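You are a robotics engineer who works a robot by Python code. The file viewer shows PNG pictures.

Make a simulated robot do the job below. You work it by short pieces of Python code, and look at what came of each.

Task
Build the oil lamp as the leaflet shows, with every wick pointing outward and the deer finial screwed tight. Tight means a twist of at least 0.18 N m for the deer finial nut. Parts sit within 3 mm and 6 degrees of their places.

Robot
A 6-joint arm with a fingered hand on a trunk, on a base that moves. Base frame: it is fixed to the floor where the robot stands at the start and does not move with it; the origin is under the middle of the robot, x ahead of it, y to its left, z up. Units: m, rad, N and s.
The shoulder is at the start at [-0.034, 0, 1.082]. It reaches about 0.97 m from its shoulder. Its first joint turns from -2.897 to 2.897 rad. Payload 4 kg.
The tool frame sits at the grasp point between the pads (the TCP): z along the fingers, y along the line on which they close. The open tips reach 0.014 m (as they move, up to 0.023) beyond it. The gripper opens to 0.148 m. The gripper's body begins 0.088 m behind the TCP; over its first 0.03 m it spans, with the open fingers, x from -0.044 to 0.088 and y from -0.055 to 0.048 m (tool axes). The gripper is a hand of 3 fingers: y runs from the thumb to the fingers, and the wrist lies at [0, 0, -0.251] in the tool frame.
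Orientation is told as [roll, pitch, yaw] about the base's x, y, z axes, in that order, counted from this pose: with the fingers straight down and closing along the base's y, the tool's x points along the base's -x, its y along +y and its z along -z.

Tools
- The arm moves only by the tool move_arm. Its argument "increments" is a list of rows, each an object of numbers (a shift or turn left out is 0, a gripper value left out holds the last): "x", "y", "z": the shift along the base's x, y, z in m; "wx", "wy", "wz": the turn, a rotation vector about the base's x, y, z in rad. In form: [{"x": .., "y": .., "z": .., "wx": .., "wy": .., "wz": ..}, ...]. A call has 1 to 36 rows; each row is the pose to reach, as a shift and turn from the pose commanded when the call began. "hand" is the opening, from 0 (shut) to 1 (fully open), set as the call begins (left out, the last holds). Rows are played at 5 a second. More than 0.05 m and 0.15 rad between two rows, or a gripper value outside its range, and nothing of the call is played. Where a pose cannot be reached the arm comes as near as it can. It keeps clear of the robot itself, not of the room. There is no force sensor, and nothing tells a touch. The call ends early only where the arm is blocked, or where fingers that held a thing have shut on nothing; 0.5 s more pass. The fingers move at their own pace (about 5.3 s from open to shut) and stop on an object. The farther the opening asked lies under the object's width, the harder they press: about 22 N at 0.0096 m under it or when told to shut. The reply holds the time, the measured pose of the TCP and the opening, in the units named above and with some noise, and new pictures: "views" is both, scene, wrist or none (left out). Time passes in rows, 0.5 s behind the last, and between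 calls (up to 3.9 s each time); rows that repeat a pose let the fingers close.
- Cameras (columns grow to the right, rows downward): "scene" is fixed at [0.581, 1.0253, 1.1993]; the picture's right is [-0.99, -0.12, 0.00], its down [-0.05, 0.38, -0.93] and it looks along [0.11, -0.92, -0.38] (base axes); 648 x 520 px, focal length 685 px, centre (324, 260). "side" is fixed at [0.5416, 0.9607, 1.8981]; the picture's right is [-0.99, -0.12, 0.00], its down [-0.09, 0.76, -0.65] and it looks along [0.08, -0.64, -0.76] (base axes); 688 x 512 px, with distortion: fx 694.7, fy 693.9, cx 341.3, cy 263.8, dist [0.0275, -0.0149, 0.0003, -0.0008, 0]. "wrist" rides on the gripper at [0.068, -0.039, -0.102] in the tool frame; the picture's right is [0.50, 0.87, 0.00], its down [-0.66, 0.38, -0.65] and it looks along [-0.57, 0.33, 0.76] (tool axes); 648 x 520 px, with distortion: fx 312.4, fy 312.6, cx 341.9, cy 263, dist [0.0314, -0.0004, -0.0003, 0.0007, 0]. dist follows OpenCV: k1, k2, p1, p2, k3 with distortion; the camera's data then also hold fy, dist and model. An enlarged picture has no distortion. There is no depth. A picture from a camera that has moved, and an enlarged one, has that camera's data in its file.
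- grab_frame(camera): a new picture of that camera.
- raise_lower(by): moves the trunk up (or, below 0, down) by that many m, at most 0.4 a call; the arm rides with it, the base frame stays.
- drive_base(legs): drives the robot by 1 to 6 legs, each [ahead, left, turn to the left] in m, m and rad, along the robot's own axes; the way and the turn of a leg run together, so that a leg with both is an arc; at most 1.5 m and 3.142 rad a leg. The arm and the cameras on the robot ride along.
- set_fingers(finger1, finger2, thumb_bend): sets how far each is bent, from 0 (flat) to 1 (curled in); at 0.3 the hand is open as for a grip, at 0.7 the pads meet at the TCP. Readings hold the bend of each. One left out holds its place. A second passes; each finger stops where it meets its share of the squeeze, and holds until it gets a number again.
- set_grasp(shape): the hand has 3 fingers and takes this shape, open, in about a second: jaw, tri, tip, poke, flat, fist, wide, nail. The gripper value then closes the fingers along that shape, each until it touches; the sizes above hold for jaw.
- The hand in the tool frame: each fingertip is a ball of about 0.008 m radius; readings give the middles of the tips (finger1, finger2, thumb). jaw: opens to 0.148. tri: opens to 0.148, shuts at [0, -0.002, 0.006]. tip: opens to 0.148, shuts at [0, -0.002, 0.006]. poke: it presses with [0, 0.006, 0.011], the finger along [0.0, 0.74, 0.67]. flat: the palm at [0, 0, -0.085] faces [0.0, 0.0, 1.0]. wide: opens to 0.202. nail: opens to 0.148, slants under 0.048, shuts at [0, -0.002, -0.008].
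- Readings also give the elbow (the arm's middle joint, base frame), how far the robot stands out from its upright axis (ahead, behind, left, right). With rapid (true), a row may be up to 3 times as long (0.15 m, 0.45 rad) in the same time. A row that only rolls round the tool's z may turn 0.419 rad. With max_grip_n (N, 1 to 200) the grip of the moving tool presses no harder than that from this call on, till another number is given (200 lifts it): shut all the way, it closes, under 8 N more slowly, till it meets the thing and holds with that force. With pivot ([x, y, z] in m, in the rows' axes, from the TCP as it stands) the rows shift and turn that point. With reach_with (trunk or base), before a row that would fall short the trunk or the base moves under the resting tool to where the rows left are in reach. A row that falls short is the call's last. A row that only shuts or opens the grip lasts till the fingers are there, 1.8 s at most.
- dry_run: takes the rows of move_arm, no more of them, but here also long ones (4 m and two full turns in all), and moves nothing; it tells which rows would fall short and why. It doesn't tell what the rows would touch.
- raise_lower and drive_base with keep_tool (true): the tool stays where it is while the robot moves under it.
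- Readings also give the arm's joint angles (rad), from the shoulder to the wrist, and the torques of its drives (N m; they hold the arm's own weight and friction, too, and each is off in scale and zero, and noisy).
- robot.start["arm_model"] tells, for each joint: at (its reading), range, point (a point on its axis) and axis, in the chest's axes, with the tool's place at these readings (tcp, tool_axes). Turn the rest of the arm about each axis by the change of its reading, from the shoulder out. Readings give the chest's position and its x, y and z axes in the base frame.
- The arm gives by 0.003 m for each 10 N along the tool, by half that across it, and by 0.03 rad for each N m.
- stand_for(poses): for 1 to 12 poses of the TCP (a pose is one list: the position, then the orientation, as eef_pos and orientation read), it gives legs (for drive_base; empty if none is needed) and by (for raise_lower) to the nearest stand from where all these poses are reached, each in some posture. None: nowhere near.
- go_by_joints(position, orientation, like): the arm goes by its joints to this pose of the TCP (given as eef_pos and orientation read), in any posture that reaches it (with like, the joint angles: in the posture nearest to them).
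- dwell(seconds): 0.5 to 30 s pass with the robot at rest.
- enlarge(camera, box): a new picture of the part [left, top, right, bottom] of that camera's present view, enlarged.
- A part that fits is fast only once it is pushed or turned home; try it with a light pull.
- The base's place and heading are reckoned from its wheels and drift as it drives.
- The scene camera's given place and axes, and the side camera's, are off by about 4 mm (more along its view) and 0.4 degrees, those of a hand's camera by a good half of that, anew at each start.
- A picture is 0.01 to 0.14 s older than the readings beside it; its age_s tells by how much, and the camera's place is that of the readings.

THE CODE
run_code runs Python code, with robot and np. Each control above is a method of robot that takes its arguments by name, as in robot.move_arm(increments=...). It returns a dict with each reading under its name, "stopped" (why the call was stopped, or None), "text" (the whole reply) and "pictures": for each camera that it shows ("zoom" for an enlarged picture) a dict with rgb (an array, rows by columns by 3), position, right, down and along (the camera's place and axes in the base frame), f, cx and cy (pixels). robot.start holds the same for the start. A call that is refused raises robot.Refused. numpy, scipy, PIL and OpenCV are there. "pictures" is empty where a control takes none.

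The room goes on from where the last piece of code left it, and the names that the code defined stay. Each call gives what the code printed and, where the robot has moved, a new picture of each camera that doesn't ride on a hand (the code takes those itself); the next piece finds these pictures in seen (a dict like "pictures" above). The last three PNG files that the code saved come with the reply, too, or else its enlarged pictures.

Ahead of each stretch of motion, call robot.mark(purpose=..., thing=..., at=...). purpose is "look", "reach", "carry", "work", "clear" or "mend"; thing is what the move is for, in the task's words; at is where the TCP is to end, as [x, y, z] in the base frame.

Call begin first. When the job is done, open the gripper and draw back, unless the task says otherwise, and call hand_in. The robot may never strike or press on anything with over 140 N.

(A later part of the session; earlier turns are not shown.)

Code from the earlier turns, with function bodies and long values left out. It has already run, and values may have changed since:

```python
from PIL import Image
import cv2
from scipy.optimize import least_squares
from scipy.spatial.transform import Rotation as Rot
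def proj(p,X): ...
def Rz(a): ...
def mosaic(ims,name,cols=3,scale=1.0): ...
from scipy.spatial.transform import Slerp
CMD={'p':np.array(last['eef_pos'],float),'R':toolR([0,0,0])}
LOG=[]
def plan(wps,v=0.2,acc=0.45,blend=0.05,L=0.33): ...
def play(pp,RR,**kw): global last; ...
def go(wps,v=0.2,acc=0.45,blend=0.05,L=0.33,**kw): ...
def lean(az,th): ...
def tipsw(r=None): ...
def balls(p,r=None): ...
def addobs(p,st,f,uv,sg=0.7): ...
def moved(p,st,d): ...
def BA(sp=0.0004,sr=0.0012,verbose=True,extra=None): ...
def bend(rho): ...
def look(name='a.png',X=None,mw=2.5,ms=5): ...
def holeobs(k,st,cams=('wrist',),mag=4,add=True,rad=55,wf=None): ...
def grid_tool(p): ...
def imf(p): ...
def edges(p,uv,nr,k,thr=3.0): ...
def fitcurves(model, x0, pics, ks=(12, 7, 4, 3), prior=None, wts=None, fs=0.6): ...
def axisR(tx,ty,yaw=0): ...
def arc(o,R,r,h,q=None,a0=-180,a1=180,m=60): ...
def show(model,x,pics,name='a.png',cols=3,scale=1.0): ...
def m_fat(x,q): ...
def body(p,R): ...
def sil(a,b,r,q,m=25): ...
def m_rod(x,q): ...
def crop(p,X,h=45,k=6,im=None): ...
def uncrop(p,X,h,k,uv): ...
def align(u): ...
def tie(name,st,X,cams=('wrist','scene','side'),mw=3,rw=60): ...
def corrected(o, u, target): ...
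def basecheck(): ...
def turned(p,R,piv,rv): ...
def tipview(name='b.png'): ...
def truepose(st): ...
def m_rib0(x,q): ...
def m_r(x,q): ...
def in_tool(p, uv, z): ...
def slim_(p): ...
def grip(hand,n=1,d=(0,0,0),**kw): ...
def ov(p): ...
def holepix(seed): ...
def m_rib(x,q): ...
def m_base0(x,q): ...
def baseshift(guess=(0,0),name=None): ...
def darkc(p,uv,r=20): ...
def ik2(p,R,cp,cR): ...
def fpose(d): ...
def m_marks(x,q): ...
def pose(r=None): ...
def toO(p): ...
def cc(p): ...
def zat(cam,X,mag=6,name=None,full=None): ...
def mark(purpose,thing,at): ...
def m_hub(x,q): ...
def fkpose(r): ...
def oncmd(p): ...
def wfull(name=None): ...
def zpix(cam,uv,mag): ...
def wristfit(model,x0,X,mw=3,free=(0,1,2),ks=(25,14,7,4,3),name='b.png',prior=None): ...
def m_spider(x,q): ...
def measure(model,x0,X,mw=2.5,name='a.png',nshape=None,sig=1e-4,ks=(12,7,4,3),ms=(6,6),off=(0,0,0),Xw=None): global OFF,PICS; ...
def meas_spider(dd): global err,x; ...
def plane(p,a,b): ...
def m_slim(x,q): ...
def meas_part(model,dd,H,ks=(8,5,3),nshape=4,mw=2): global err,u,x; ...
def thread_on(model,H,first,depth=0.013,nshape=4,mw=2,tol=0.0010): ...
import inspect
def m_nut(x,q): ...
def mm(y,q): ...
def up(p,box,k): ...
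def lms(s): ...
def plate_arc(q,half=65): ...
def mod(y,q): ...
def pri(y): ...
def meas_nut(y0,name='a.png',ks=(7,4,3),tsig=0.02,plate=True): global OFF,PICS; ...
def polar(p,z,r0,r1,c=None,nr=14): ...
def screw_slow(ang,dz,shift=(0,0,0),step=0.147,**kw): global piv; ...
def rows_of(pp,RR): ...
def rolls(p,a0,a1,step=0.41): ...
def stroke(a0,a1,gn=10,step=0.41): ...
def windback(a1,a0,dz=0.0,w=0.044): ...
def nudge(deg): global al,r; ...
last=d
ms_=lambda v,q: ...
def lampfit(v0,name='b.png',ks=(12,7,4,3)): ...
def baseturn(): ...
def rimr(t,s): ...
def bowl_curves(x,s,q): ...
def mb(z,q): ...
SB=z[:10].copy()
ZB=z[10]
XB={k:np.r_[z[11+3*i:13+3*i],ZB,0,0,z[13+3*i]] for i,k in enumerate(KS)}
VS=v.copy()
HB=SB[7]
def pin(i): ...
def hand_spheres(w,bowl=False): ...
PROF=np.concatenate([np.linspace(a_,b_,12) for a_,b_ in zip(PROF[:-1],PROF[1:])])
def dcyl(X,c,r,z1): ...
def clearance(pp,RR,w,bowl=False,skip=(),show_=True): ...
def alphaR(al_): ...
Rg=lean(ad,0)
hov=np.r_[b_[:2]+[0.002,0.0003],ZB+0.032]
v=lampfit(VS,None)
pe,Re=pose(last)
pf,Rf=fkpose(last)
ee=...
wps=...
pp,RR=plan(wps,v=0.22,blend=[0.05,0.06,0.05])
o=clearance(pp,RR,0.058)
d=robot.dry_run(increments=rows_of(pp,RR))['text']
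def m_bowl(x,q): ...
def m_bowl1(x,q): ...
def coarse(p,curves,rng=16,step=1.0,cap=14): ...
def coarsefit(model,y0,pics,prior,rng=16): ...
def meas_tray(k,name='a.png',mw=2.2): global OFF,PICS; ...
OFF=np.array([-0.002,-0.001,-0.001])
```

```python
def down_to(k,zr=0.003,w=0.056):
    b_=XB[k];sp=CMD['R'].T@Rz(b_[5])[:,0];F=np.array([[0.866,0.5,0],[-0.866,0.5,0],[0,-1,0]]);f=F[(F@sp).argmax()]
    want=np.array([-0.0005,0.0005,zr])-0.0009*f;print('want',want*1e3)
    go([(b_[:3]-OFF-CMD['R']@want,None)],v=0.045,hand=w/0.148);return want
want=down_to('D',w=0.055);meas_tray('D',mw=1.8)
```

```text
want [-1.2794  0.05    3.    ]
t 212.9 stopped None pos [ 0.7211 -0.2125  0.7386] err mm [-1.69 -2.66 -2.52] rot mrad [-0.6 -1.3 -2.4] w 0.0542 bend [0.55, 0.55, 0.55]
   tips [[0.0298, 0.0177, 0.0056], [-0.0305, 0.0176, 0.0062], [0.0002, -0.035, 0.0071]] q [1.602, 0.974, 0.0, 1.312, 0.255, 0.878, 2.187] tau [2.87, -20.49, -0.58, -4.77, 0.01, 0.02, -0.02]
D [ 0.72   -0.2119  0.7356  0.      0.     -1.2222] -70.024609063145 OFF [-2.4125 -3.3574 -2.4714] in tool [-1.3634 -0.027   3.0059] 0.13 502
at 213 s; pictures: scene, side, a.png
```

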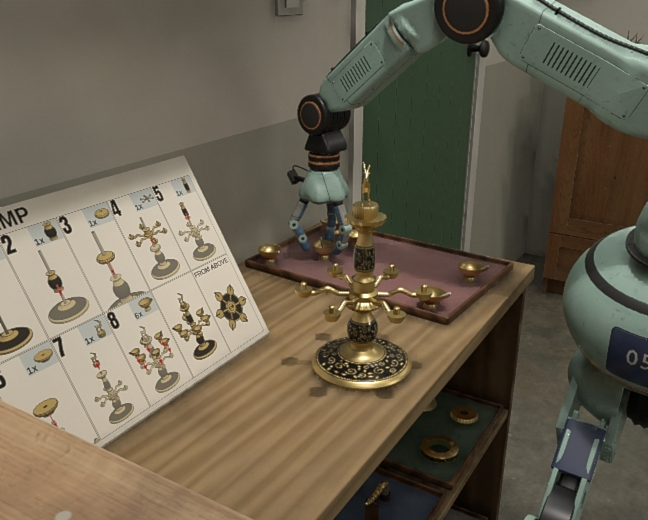

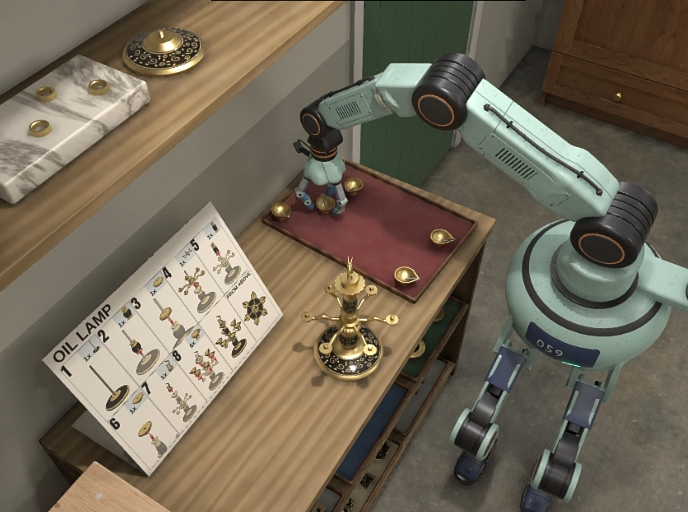

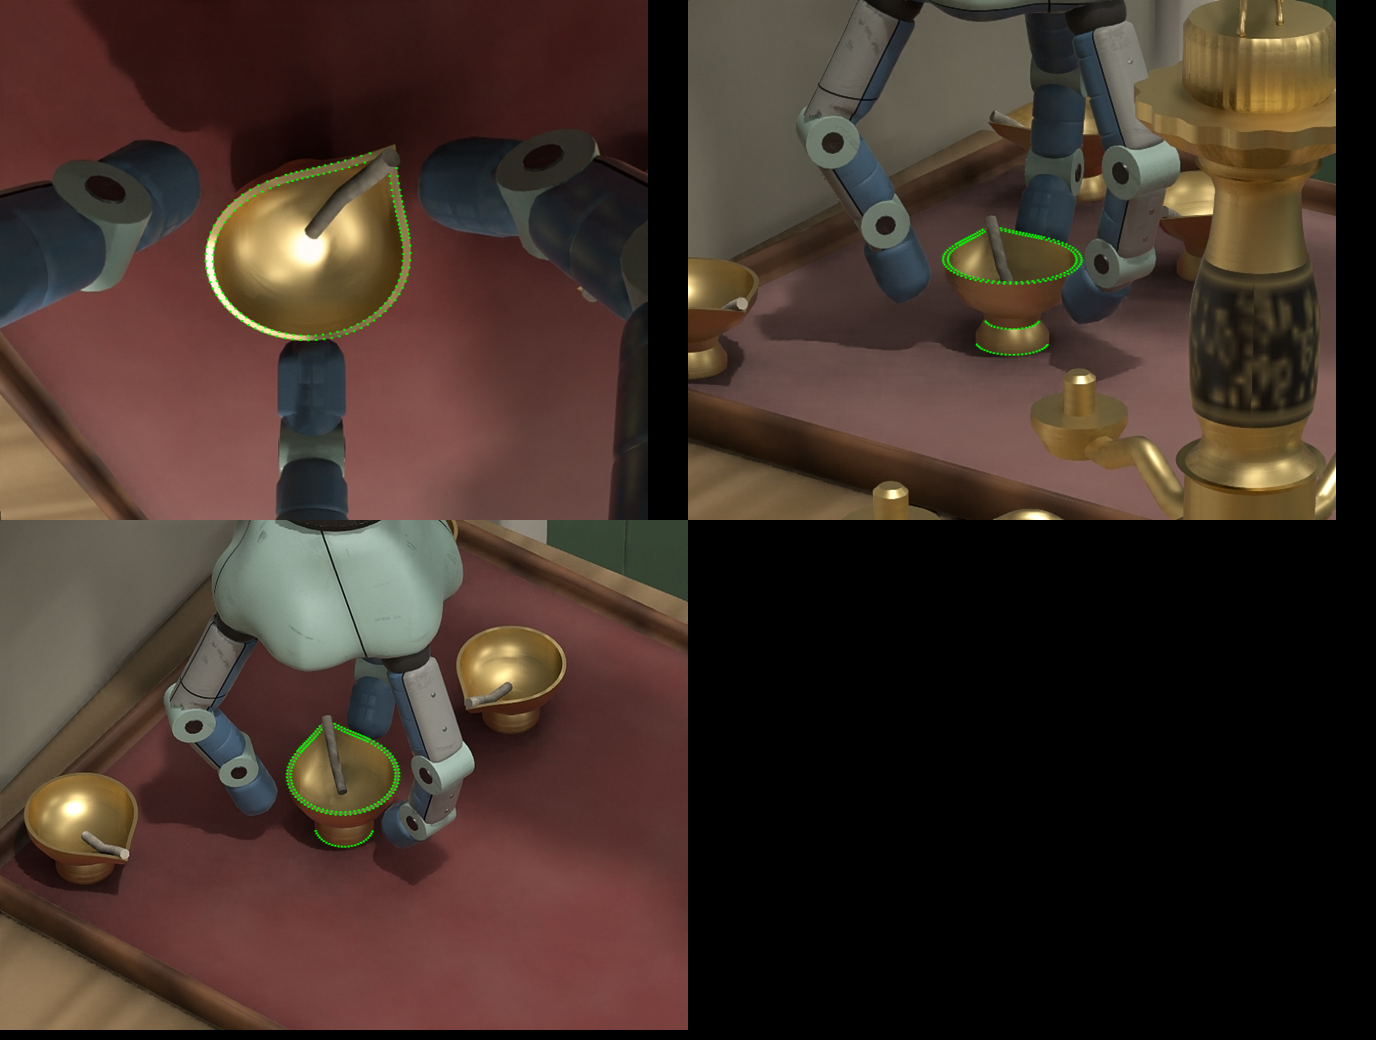

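```python
def meas_held(x0,name='a.png',mw=1.8,osig=0.002,rng=14,tsig=0.06):
    global OFF,PICS
    X=x0[:3]-[0,0,0.012];pics=[zat('wrist',x0[:3],mw),zat('scene',X,6),zat('side',X,6)]
    m=lambda y,q:[c-(y[6:9] if q['cam']=='wrist' else 0) for c in m_bowl(y,q)]
    y0=np.r_[x0[:6],OFF];pr=lambda y:(y-y0)/[0.004,0.004,0.004,tsig,tsig,0.06,osig,osig,osig]
    y=coarsefit(m,y0,pics,pr,rng)
    y,e,n=fitcurves(m,y,pics,ks=(4,3.5,3,3,2.5),prior=pr)
    if name: show(m,y,pics,name,2)
    OFF=y[6:9].copy();PICS=pics
    print('bowl',y[:3],'tilt',np.degrees(y[3:5]),'yaw',np.degrees(y[5]),'OFF',OFF*1e3,'in tool',CMD['R'].T@(y[:3]-OFF-CMD['p'])*1e3,round(e,2),n);return y[:6],e
r=grip(0,1,max_grip_n=6)
xb,e=meas_held(XB['D'],osig=0.0005)
```

```text
t 214.2 stopped None pos [ 0.7211 -0.2125  0.7386] err mm [-1.69 -2.66 -2.52] rot mrad [-0.6 -1.3 -2.4] w 0.0395 bend [0.61, 0.6, 0.6]
   tips [[0.0223, 0.0122, 0.0048], [-0.0217, 0.0135, 0.0044], [-0.0004, -0.0246, 0.005]] q [1.602, 0.974, 0.0, 1.312, 0.255, 0.876, 2.187] tau [2.39, -20.26, -0.36, -5.1, -0.07, 0.14, 0.03]
bowl [ 0.719  -0.213   0.7375] tilt [-2.0975 -1.6045] yaw -65.69685734612081 OFF [-2.3556 -3.7316 -2.6531] in tool [-1.0288  1.226   0.969 ] 0.22 425
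at 214 s; pictures: scene, side, a.png
```

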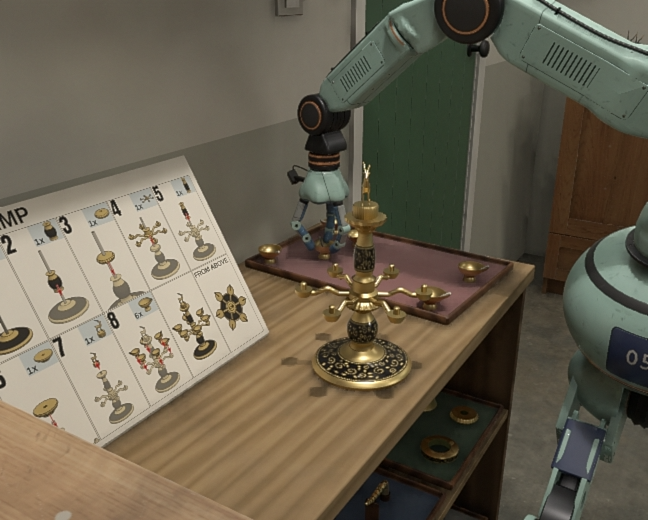

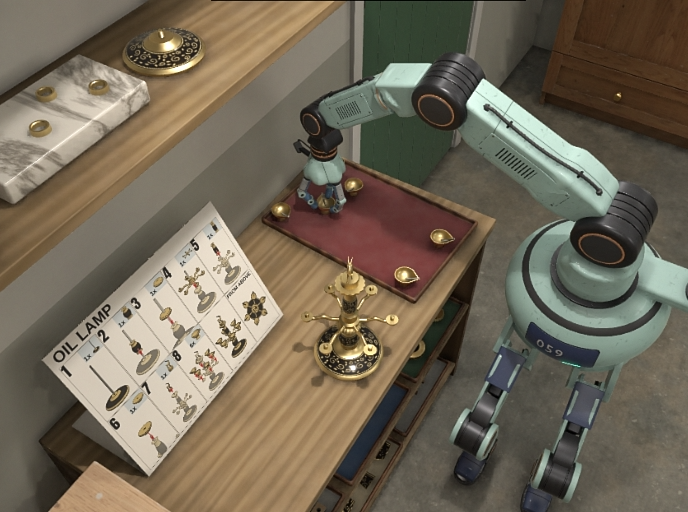

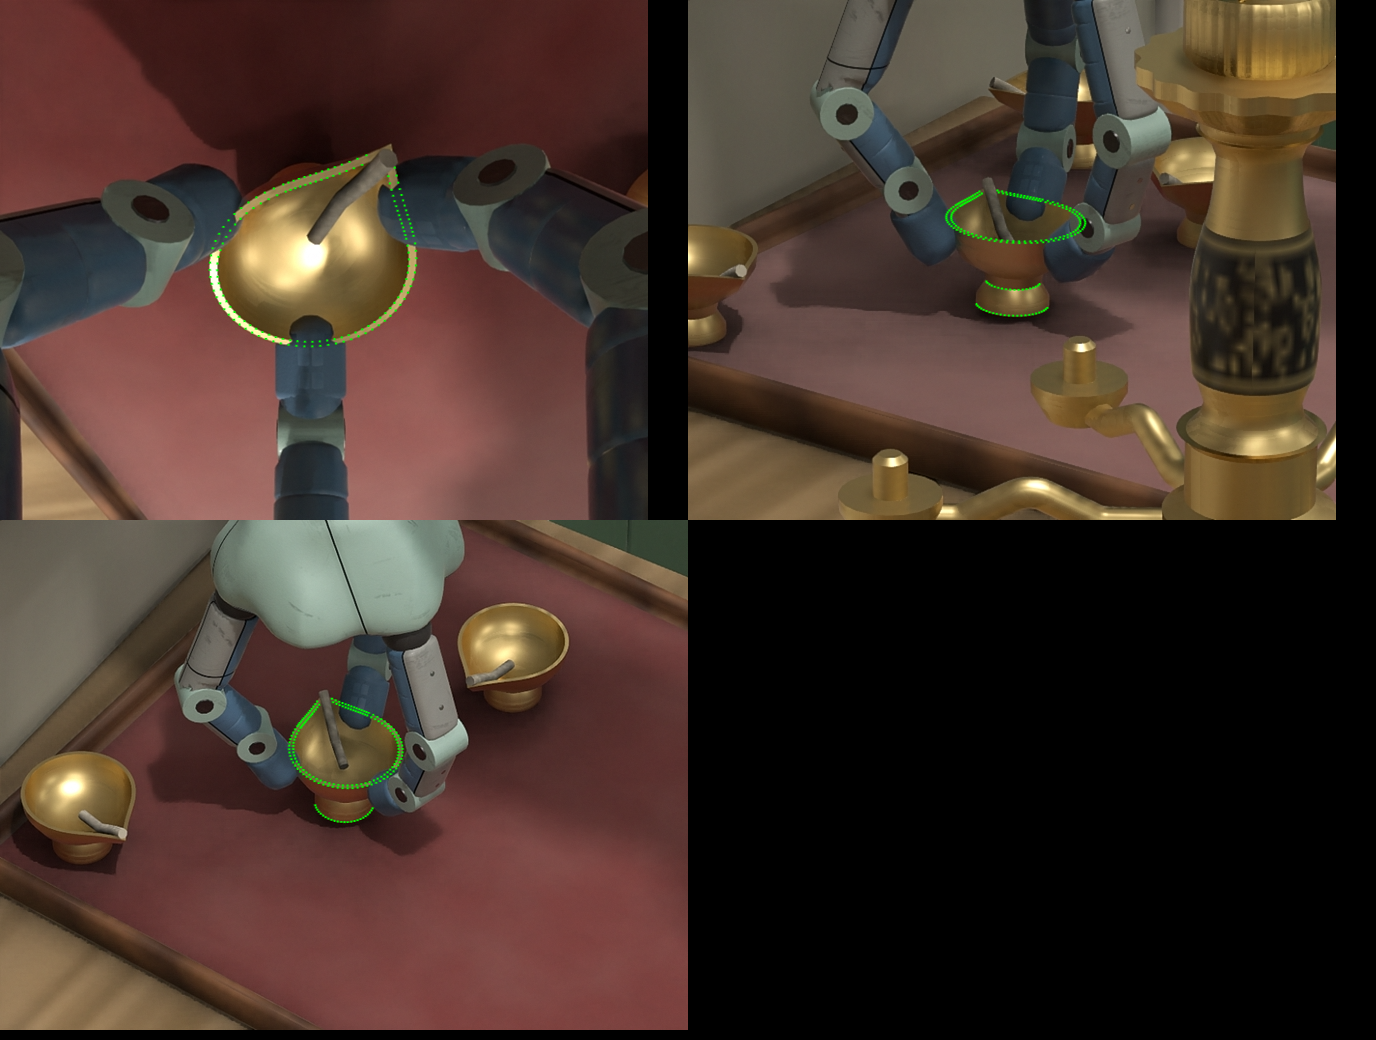

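```python
def hand_for(xb,pos,yaw,off_now,off_then):
    A=Rz(yaw)@axisR(*xb[3:6]).T
    return np.array(pos)-off_then+A@(CMD['p']-(xb[:3]-off_now)),A@CMD['R']
OFFL=np.array([-0.0016,-0.0022,-0.0022])
def plan_carry(k,i,xb,mid=(),hover=0.007):
    c,a_=pin(i);ph,Rh=hand_for(xb,c+[0,0,0.0095+hover+HB],a_,OFF,OFFL);e_=np.array([np.cos(a_),np.sin(a_),0]);p0=CMD['p']
    sl=Slerp([0,1],Rot.from_matrix([CMD['R'],Rh]));pts=[p0+[0,0,0.065]]+[np.array(m_) for m_ in mid]+[ph+e_*0.035+[0,0,0.022]]
    L_=np.r_[0,np.cumsum(np.linalg.norm(np.diff(pts,axis=0),axis=1))];L_/=L_[-1]
    wps=[(pts[0],CMD['R'],0.1)]+[(p_,sl(l_).as_matrix()) for p_,l_ in zip(pts[1:],L_[1:])]+[(ph,Rh,0.06)]
    pp,RR=plan(wps,blend=[0.025]+[0.06]*len(mid)+[0.025]);print(len(pp),'rows');o=clearance(pp,RR,0.042,True,skip=(k,));d=robot.dry_run(increments=rows_of(pp,RR))['text'];print(d.split('\n')[0])
    return pp,RR,o,'every row is in reach' in d,np.r_[c+[0,0,0.0095+hover+HB],0,0,a_]
pp,RR,o,ok,xh=plan_carry('D',5,xb,mid=[(0.715,-0.06,0.875)])
print('final, open:');p_=CMD['p'],CMD['R'];CMD['p'],CMD['R']=pp[-1]-[0,0,0.0165],RR[-1];clearance([pp[-1]+[0,0,0.004]],[RR[-1]],0.056,skip=('D',));CMD['p'],CMD['R']=p_
```

```text
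16 rows
{'column': (-1, 'f2 2.2', 16.0), 'spider': (5, 'foot', 16.0), 'wall': (31, 'cam', 1.25), 'tray': (-6, 'foot', 0.0), 'C': (32, 'th 1.2', 0.0), 'E': (29, 'f1 0.8', 0.0)}
every row is in reach
final, open:
{'column': (-3, 'f2 2.2', 1.0), 'spider': (5, 'th 0.0', 0.0)}
at 214 s; pictures: scene, side
```

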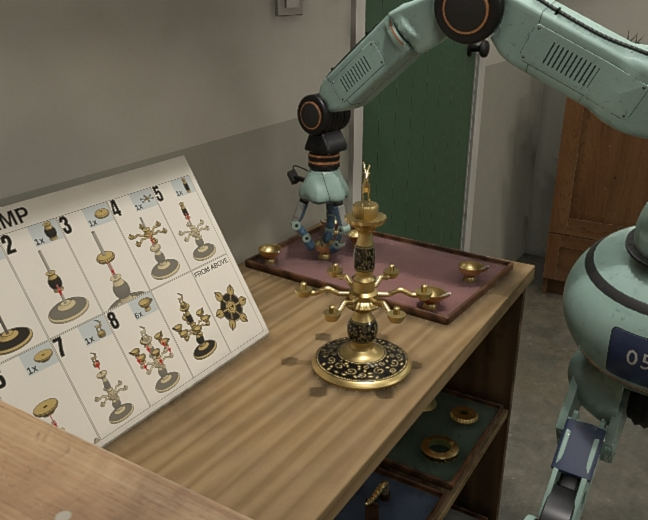

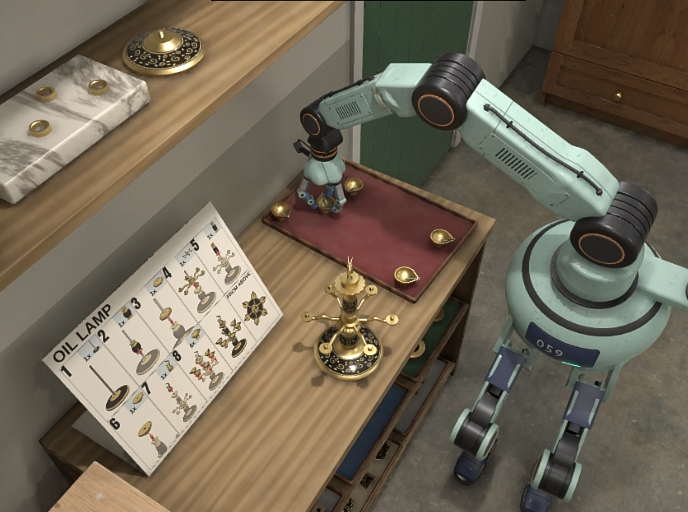

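```python
def overlay_hand(w,name='a.png',X=None):
    S,nm=hand_spheres(w);X=CMD['p']+[0,0,0.06] if X is None else X;ims=[]
    for cam in('scene','side'):
        p=zat(cam,X,6 if cam=='side' else 5);q=cc(p);im=np.asarray(p['rgb']).astype(np.uint8).copy();W_=CMD['p']+OFF+S[:,:3]@CMD['R'].T
        for j,(x_,s_) in enumerate(zip(W_,S)):
            if j<48 and j%16 not in(0,5,10,13,15): continue
            uv=proj(q,x_);cv2.circle(im,tuple(np.round(uv).astype(int)),int(round(q['f']*s_[3]/((x_-q['position'])@q['along']))),(0,255,0),1,cv2.LINE_AA)
        ims.append(im)
    mosaic(ims,name,2)
overlay_hand(0.034)
```

```text
at 214 s; pictures: a.png
```

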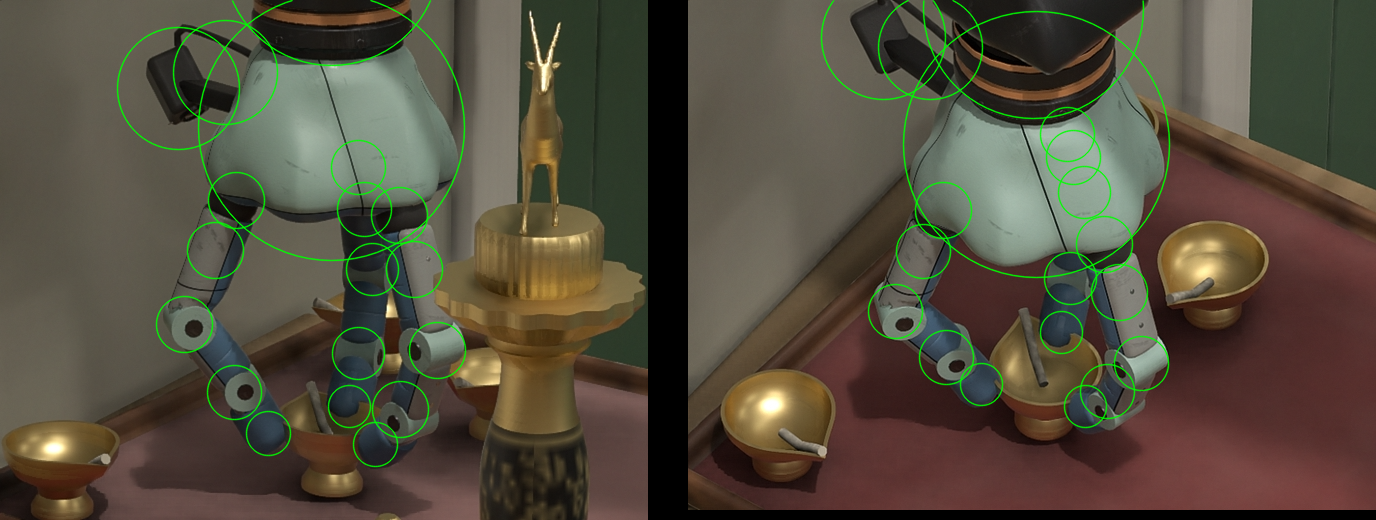

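```python
src=inspect.getsource(clearance).replace("p+[-0.0014,-0.0008,-0.001]","p+OFFL");exec(src)
def colclear(p,R,w):
    S,nm=hand_spheres(w);X=p+OFFL+S[:,:3]@R.T;rr=np.hypot(*(X[:,:2]-VS[:2]).T);return (np.hypot(np.maximum(rr[:,None]-PROF[:,1],0),X[:,2:3]-PROF[:,0]).min(1)-S[:,3]).min()
c,a_=pin(5)
for w in(0.034,0.054):
  for h in(0,0.006,0.012,0.0165,0.022):
    print(w,h,[round(1e3*colclear(*hand_for(xb,c+[0,0,h+HB],a_+np.radians(dy),OFF,OFFL),w),1) for dy in(0,2,4,8,12)])
```

```text
0.034 0 [np.float64(5.8), np.float64(6.8), np.float64(7.9), np.float64(10.2), np.float64(11.3)]
0.034 0.006 [np.float64(4.1), np.float64(5.2), np.float64(6.5), np.float64(9.1), np.float64(9.9)]
0.034 0.012 [np.float64(3.2), np.float64(4.5), np.float64(5.8), np.float64(8.5), np.float64(9.0)]
0.034 0.0165 [np.float64(1.7), np.float64(3.1), np.float64(4.5), np.float64(7.6), np.float64(8.8)]
0.034 0.022 [np.float64(1.0), np.float64(2.5), np.float64(4.0), np.float64(7.2), np.float64(8.9)]
0.054 0 [np.float64(4.3), np.float64(5.4), np.float64(6.6), np.float64(9.1), np.float64(11.3)]
0.054 0.006 [np.float64(2.2), np.float64(3.5), np.float64(4.9), np.float64(7.8), np.float64(9.9)]
0.054 0.012 [np.float64(1.2), np.float64(2.6), np.float64(4.1), np.float64(7.2), np.float64(9.0)]
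0.054 0.0165 [np.float64(-0.5), np.float64(1.1), np.float64(2.7), np.float64(6.2), np.float64(8.8)]
0.054 0.022 [np.float64(-1.3), np.float64(0.4), np.float64(2.2), np.float64(5.8), np.float64(8.9)]
at 214 s; pictures: none, as the robot has not moved
```

```python
def side_sign(xb):
    # +1 when turning the bowl counter-clockwise takes the inner finger away from the column
    az=[np.arctan2(*(CMD['R']@f)[1::-1]) for f in np.array([[0.866,0.5,0],[-0.866,0.5,0],[0,-1,0]])]
    d_=(np.array(az)-xb[5])%(2*np.pi)-np.pi;return np.sign(d_[np.abs(d_).argmin()]),np.degrees(np.abs(d_).min())
def plan_carry(k,i,xb,mid=(),hover=0.006,dy=6):
    c,a_=pin(i);ay=a_+np.radians(dy)*side_sign(xb)[0];ph,Rh=hand_for(xb,c+[0,0,0.0095+hover+HB],ay,OFF,OFFL);e_=np.array([np.cos(a_),np.sin(a_),0]);p0=CMD['p']
    sl=Slerp([0,1],Rot.from_matrix([CMD['R'],Rh]));pts=[p0+[0,0,0.065]]+[np.array(m_) for m_ in mid]+[ph+e_*0.035+[0,0,0.022]]
    L_=np.r_[0,np.cumsum(np.linalg.norm(np.diff(pts,axis=0),axis=1))];L_/=L_[-1]
    wps=[(pts[0],CMD['R'],0.1)]+[(p_,sl(l_).as_matrix()) for p_,l_ in zip(pts[1:],L_[1:])]+[(ph,Rh,0.06)]
    pp,RR=plan(wps,blend=[0.025]+[0.06]*len(mid)+[0.025]);print(len(pp),'rows',side_sign(xb));o=clearance(pp,RR,0.035,True,skip=(k,));d=robot.dry_run(increments=rows_of(pp,RR))['text'];print(d.split('\n')[0])
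    return pp,RR,o,'every row is in reach' in d,np.r_[c+[0,0,0.0095+hover+HB],0,0,ay]
def vs_pin(xb,i):
    c,a_=pin(i);u=axisR(*xb[3:5])[:,2];e_=xb[:3]-u*HB-c;print('foot - cup mm',np.round(e_*1e3,2),'yaw err',round((np.degrees(xb[5]-a_)+180)%360-180,1));return e_
pp,RR,o,ok,xh=plan_carry('D',5,xb,mid=[(0.715,-0.06,0.875)])
assert ok and o['column'][0]>0.004
mark('carry','bowl',pp[-1]-[0,0,0.0155]);r=play(pp,RR);OFF=OFFL.copy()
xb,e=meas_held(xh);vs_pin(xb,5)
```

```text
16 rows (np.float64(1.0), np.float64(25.69721112138039))
{'column': (6, 'f2 2.2', 16.0), 'spider': (3, 'foot', 16.0), 'wall': (30, 'cam', 1.25), 'tray': (-7, 'foot', 0.0), 'C': (34, 'th 1.4', 0.0), 'E': (30, 'f1 1.0', 0.0)}
every row is in reach
t 218.4 stopped None pos [0.6687 0.1091 0.8645] err mm [-0.92 -1.71 -0.69] rot mrad [ 1.3 -3.9 -6.6] w 0.0377 bend [0.61, 0.6, 0.6]
   tips [[0.0223, 0.0122, 0.0048], [-0.0217, 0.0135, 0.0044], [-0.0004, -0.0246, 0.005]] q [1.08, 0.438, 0.0, 1.733, 0.175, 0.913, 2.499] tau [1.4, -15.51, 0.18, -4.84, -0.06, -0.1, 0.05]
bowl [0.6652 0.1079 0.8633] tilt [ 0.2329 -0.2202] yaw 310.32488469202474 OFF [-2.5595 -3.0361 -1.1305] in tool [-1.1766  1.3905  0.7677] 0.18 397
foot - cup mm [-1.29 -0.69 16.78] yaw err 6.3
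at 218 s; pictures: scene, side, a.png
```

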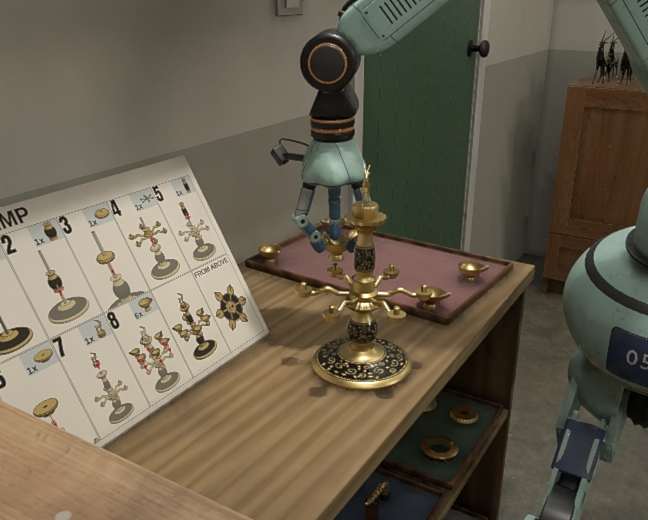

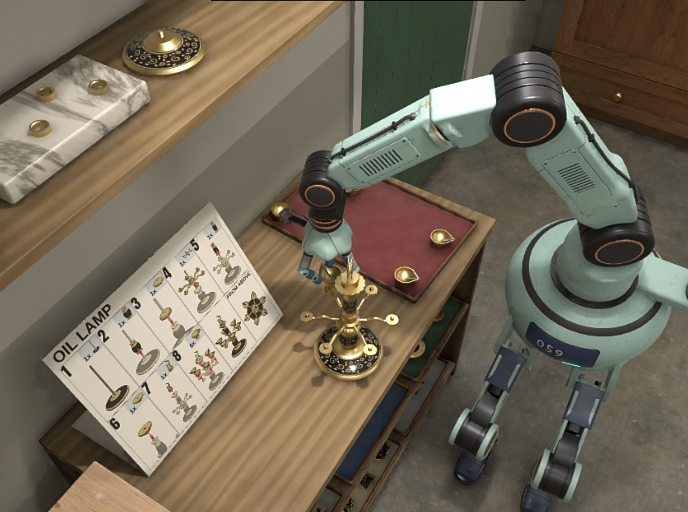

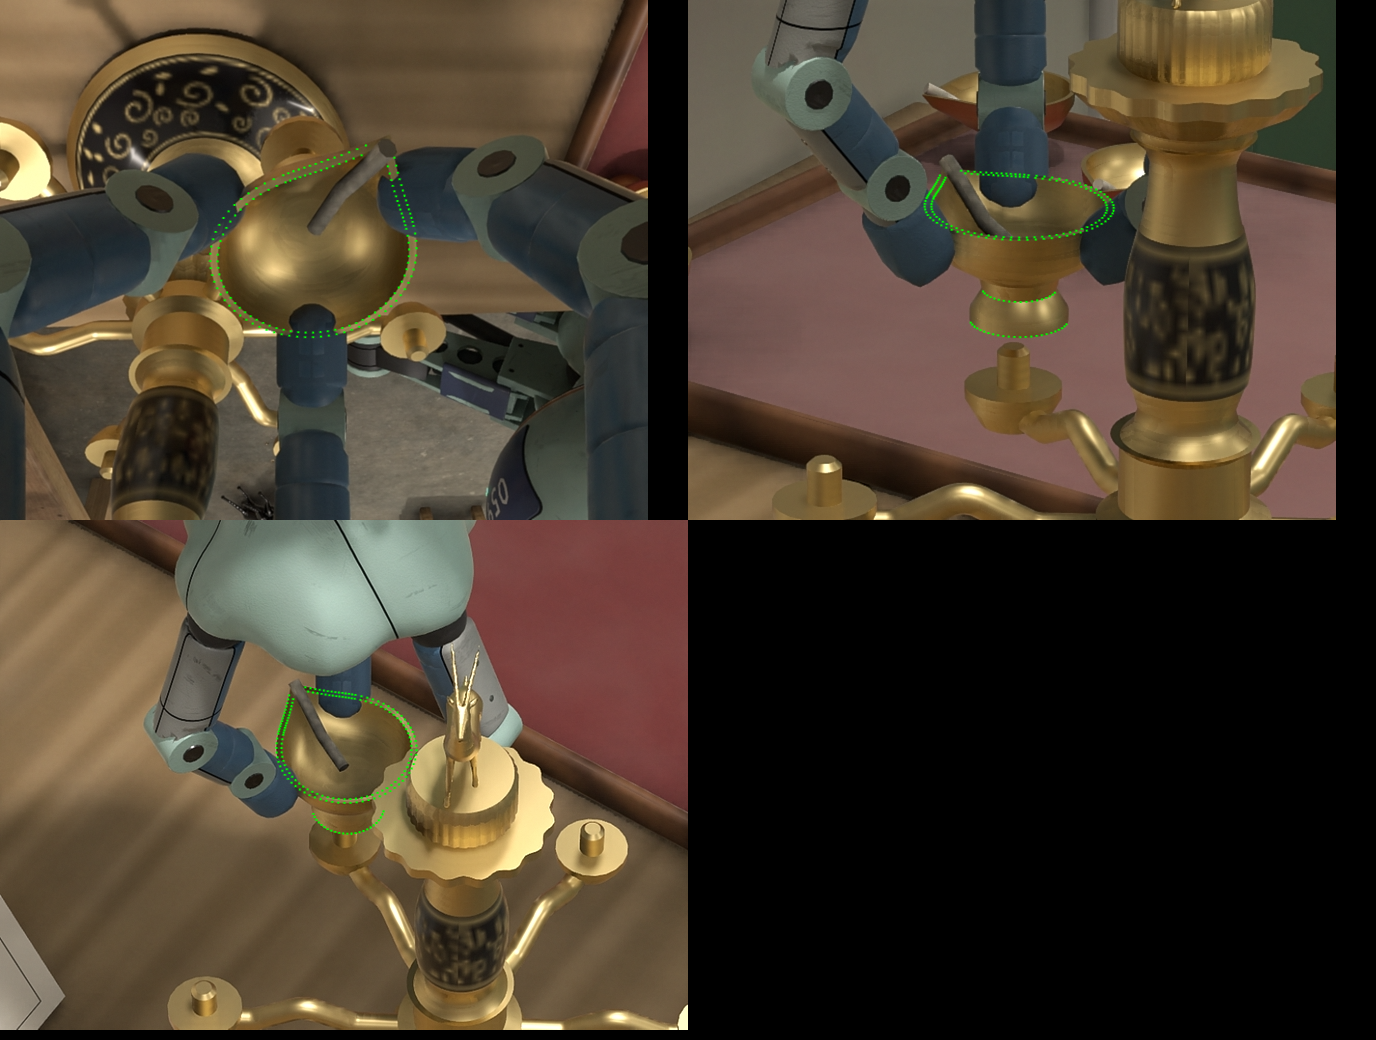

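```python
def step_to(i,h,dy,v=0.02,gain=1.0,name='a.png',exp_h=None):
    global xb
    c,a_=pin(i);ay=a_+np.radians(dy)*side_sign(xb)[0];e_=xb[:3]-axisR(*xb[3:5])[:,2]*HB-c;tg=c+[0,0,h+HB]+np.r_[e_[:2]*(1-gain),0]
    p1,R1=hand_for(xb,tg,ay,OFF,OFF);go([(p1,R1)],v=v,L=0.1)
    if exp_h is not None: tg[2]=c[2]+exp_h+HB
    xb,e=meas_held(np.r_[tg,0,0,ay],name=name,osig=0.001,tsig=0.03);return vs_pin(xb,i)
e_=step_to(5,0.0112,3.5)
if np.linalg.norm(e_[:2])<0.0009:
    e_=step_to(5,0.0,0.5,v=0.015,gain=0.6)
```

```text
t 219.1 stopped None pos [0.6717 0.1094 0.8598] err mm [ 0.92 -2.19  0.18] rot mrad [ 5.2 -0.1  0.7] w 0.0377 bend [0.61, 0.6, 0.6]
   tips [[0.022, 0.0129, 0.0054], [-0.0227, 0.0125, 0.0057], [-0.0004, -0.0246, 0.005]] q [1.08, 0.454, 0.0, 1.724, 0.178, 0.908, 2.541] tau [1.61, -15.45, -0.08, -4.7, -0.02, 0.03, 0.06]
bowl [0.6678 0.1089 0.8583] tilt [0.0231 0.0121] yaw 306.93989502764083 OFF [-0.9833 -2.9456 -0.5813] in tool [-1.3158  1.4633  0.7927] 0.17 388
foot - cup mm [ 1.43  0.16 11.72] yaw err 2.9
at 219 s; pictures: scene, side, a.png
```

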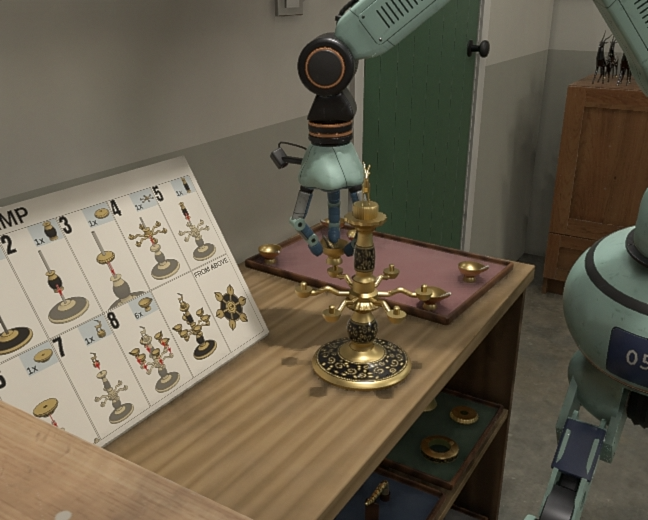

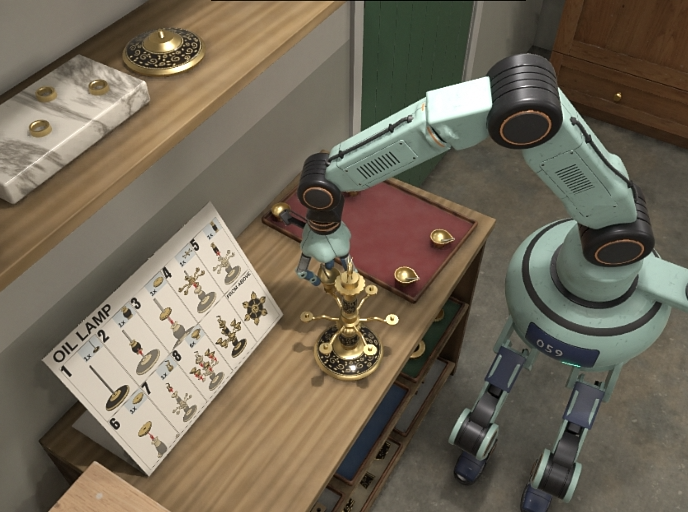

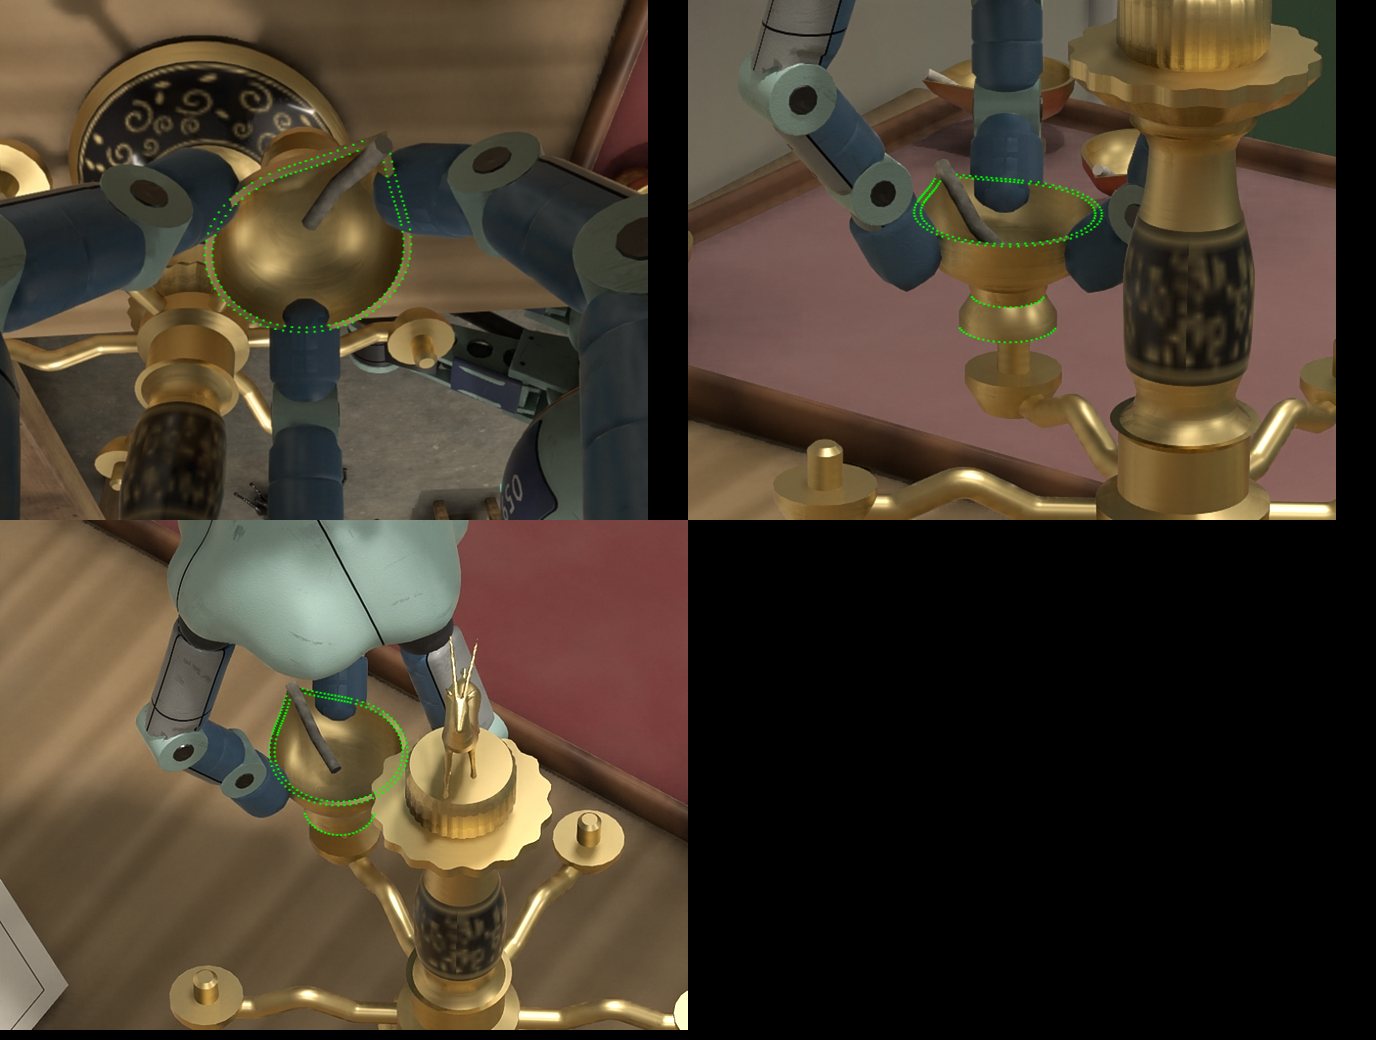

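```python
e_=step_to(5,0.0085,2.5,v=0.012,gain=0.65)
if np.linalg.norm(e_[:2])<0.0011 and e_[2]<0.0095:
    e_=step_to(5,0.0,0.5,v=0.015,gain=0.6)
```

```text
t 219.8 stopped None pos [0.6698 0.1109 0.8567] err mm [-0.06 -0.49  0.3 ] rot mrad [ 4.4  1.1 -0.7] w 0.0377 bend [0.61, 0.6, 0.6]
   tips [[0.022, 0.0129, 0.0054], [-0.0227, 0.0125, 0.0057], [-0.0004, -0.0246, 0.005]] q [1.075, 0.454, 0.0, 1.735, 0.178, 0.895, 2.552] tau [1.2, -15.95, -0.44, -5.22, -0.01, 0.07, 0.06]
bowl [0.6661 0.11   0.8548] tilt [-0.0718  0.5949] yaw 306.5806831081606 OFF [-1.7739 -1.6454 -0.97  ] in tool [-1.2983  1.482   0.6722] 0.23 394
foot - cup mm [-0.26  1.04  8.23] yaw err 2.5
t 220.8 stopped None pos [0.6678 0.1103 0.8478] err mm [-2.23 -0.12 -0.36] rot mrad [1.1 1.9 2.6] w 0.0375 bend [0.61, 0.6, 0.6]
   tips [[0.022, 0.0129, 0.0054], [-0.0227, 0.0125, 0.0057], [-0.0003, -0.0242, 0.0056]] q [1.082, 0.469, 0.0, 1.74, 0.194, 0.881, 2.564] tau [1.01, -15.95, 0.11, -4.64, -0.02, 0.0, 0.02]
bowl [0.666  0.1084 0.8466] tilt [0.0978 0.1842] yaw 304.6905461133543 OFF [-2.0233 -2.4086 -1.3047] in tool [-1.3352  1.5195  0.298 ] 0.2 394
foot - cup mm [-0.44 -0.42  0.04] yaw err 0.6
at 221 s; pictures: scene, side, a.png
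```

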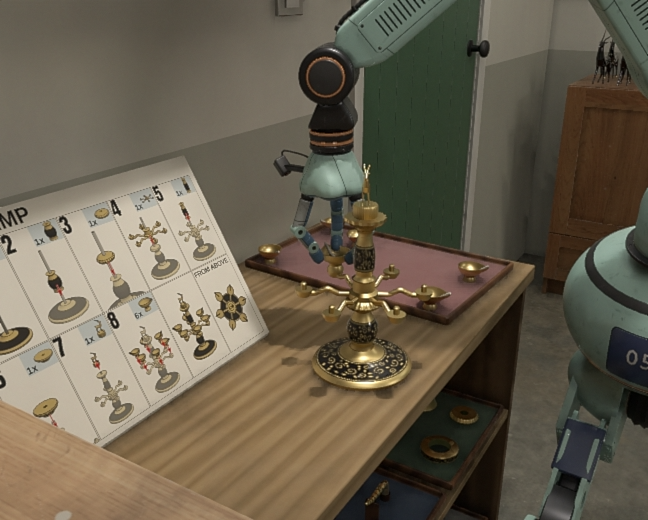

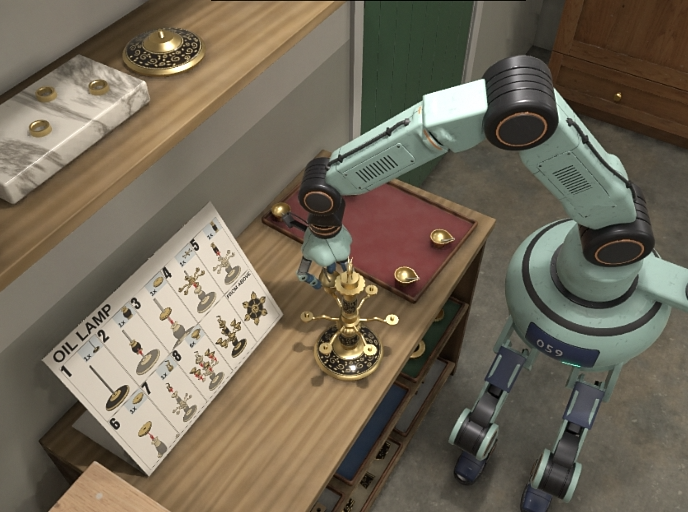

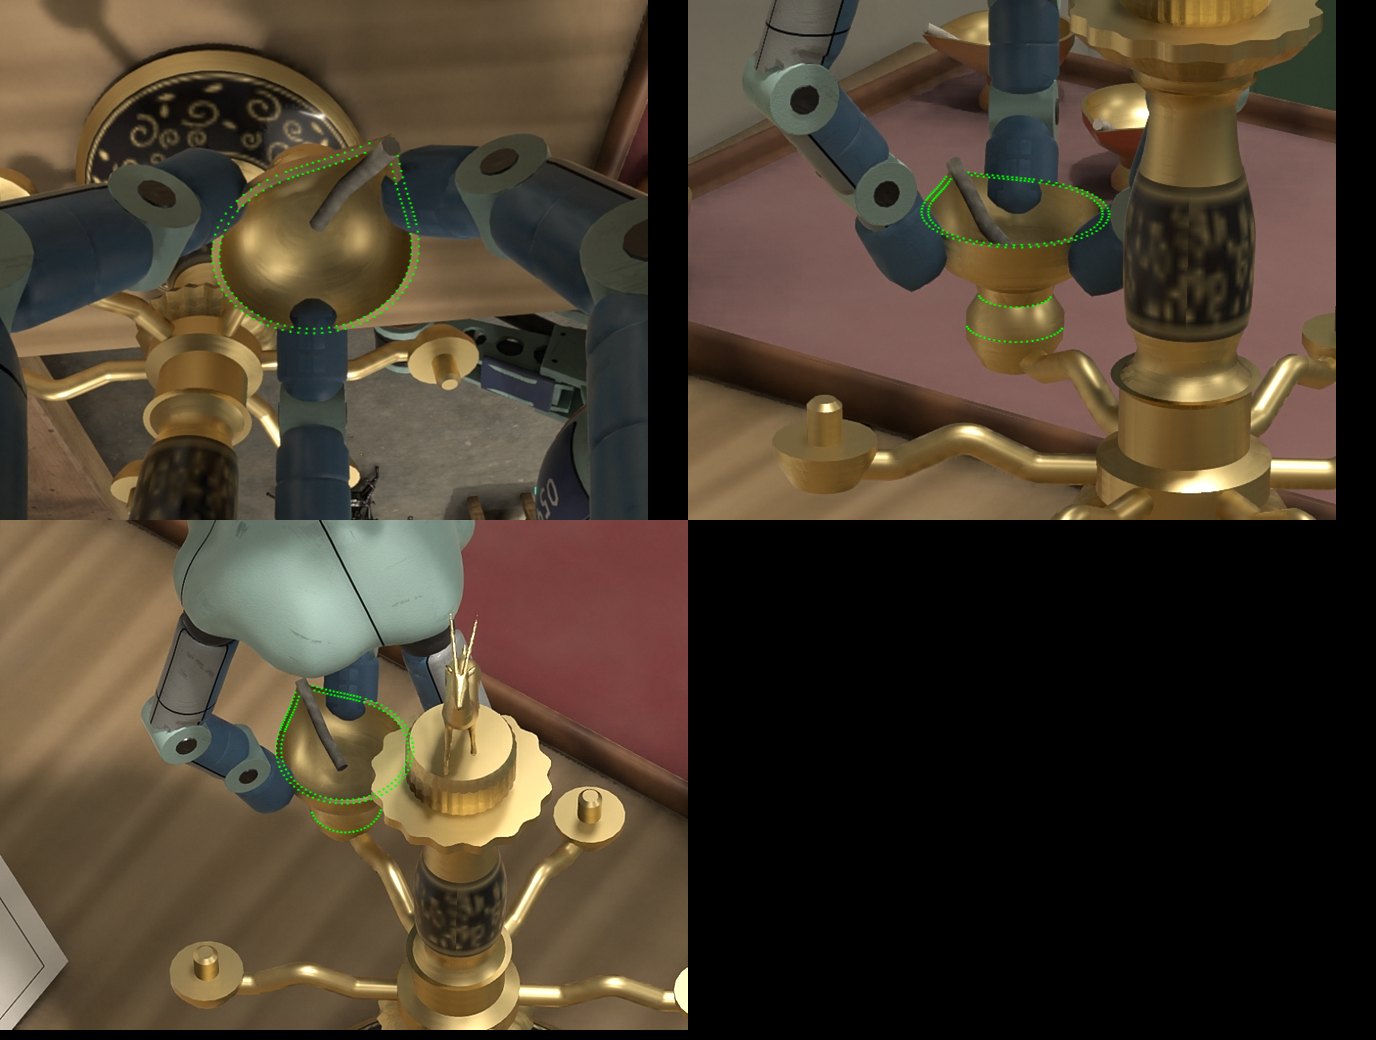

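```python
mark('clear','bowl',CMD['p']+[0.02,-0.03,0.03])
r=grip(0.055/0.148,1)
xb,e=meas_held(xb,osig=0.001,tsig=0.03);vs_pin(xb,5)
lf=zpix('scene',(185,350),4);Image.fromarray(np.asarray(lf['rgb']).astype(np.uint8)).save('b.png')
```

```text
t 221.8 stopped None pos [0.6679 0.1102 0.8481] err mm [-2.13 -0.22 -0.06] rot mrad [1.1 1.9 2.6] w 0.0559 bend [0.56, 0.55, 0.55]
   tips [[0.0297, 0.0178, 0.0057], [-0.0304, 0.0175, 0.0057], [-0.0005, -0.0346, 0.0065]] q [1.082, 0.469, 0.0, 1.74, 0.194, 0.881, 2.564] tau [1.48, -15.6, -0.06, -4.8, -0.09, 0.03, 0.03]
bowl [0.6658 0.1082 0.8466] tilt [-0.009   0.0345] yaw 305.25449083870836 OFF [-2.0948 -2.6608 -1.2069] in tool [-1.4678  1.6596  0.3911] 0.15 477
foot - cup mm [-0.65 -0.55  0.05] yaw err 1.2
at 222 s; pictures: scene, side, a.png, b.png
```

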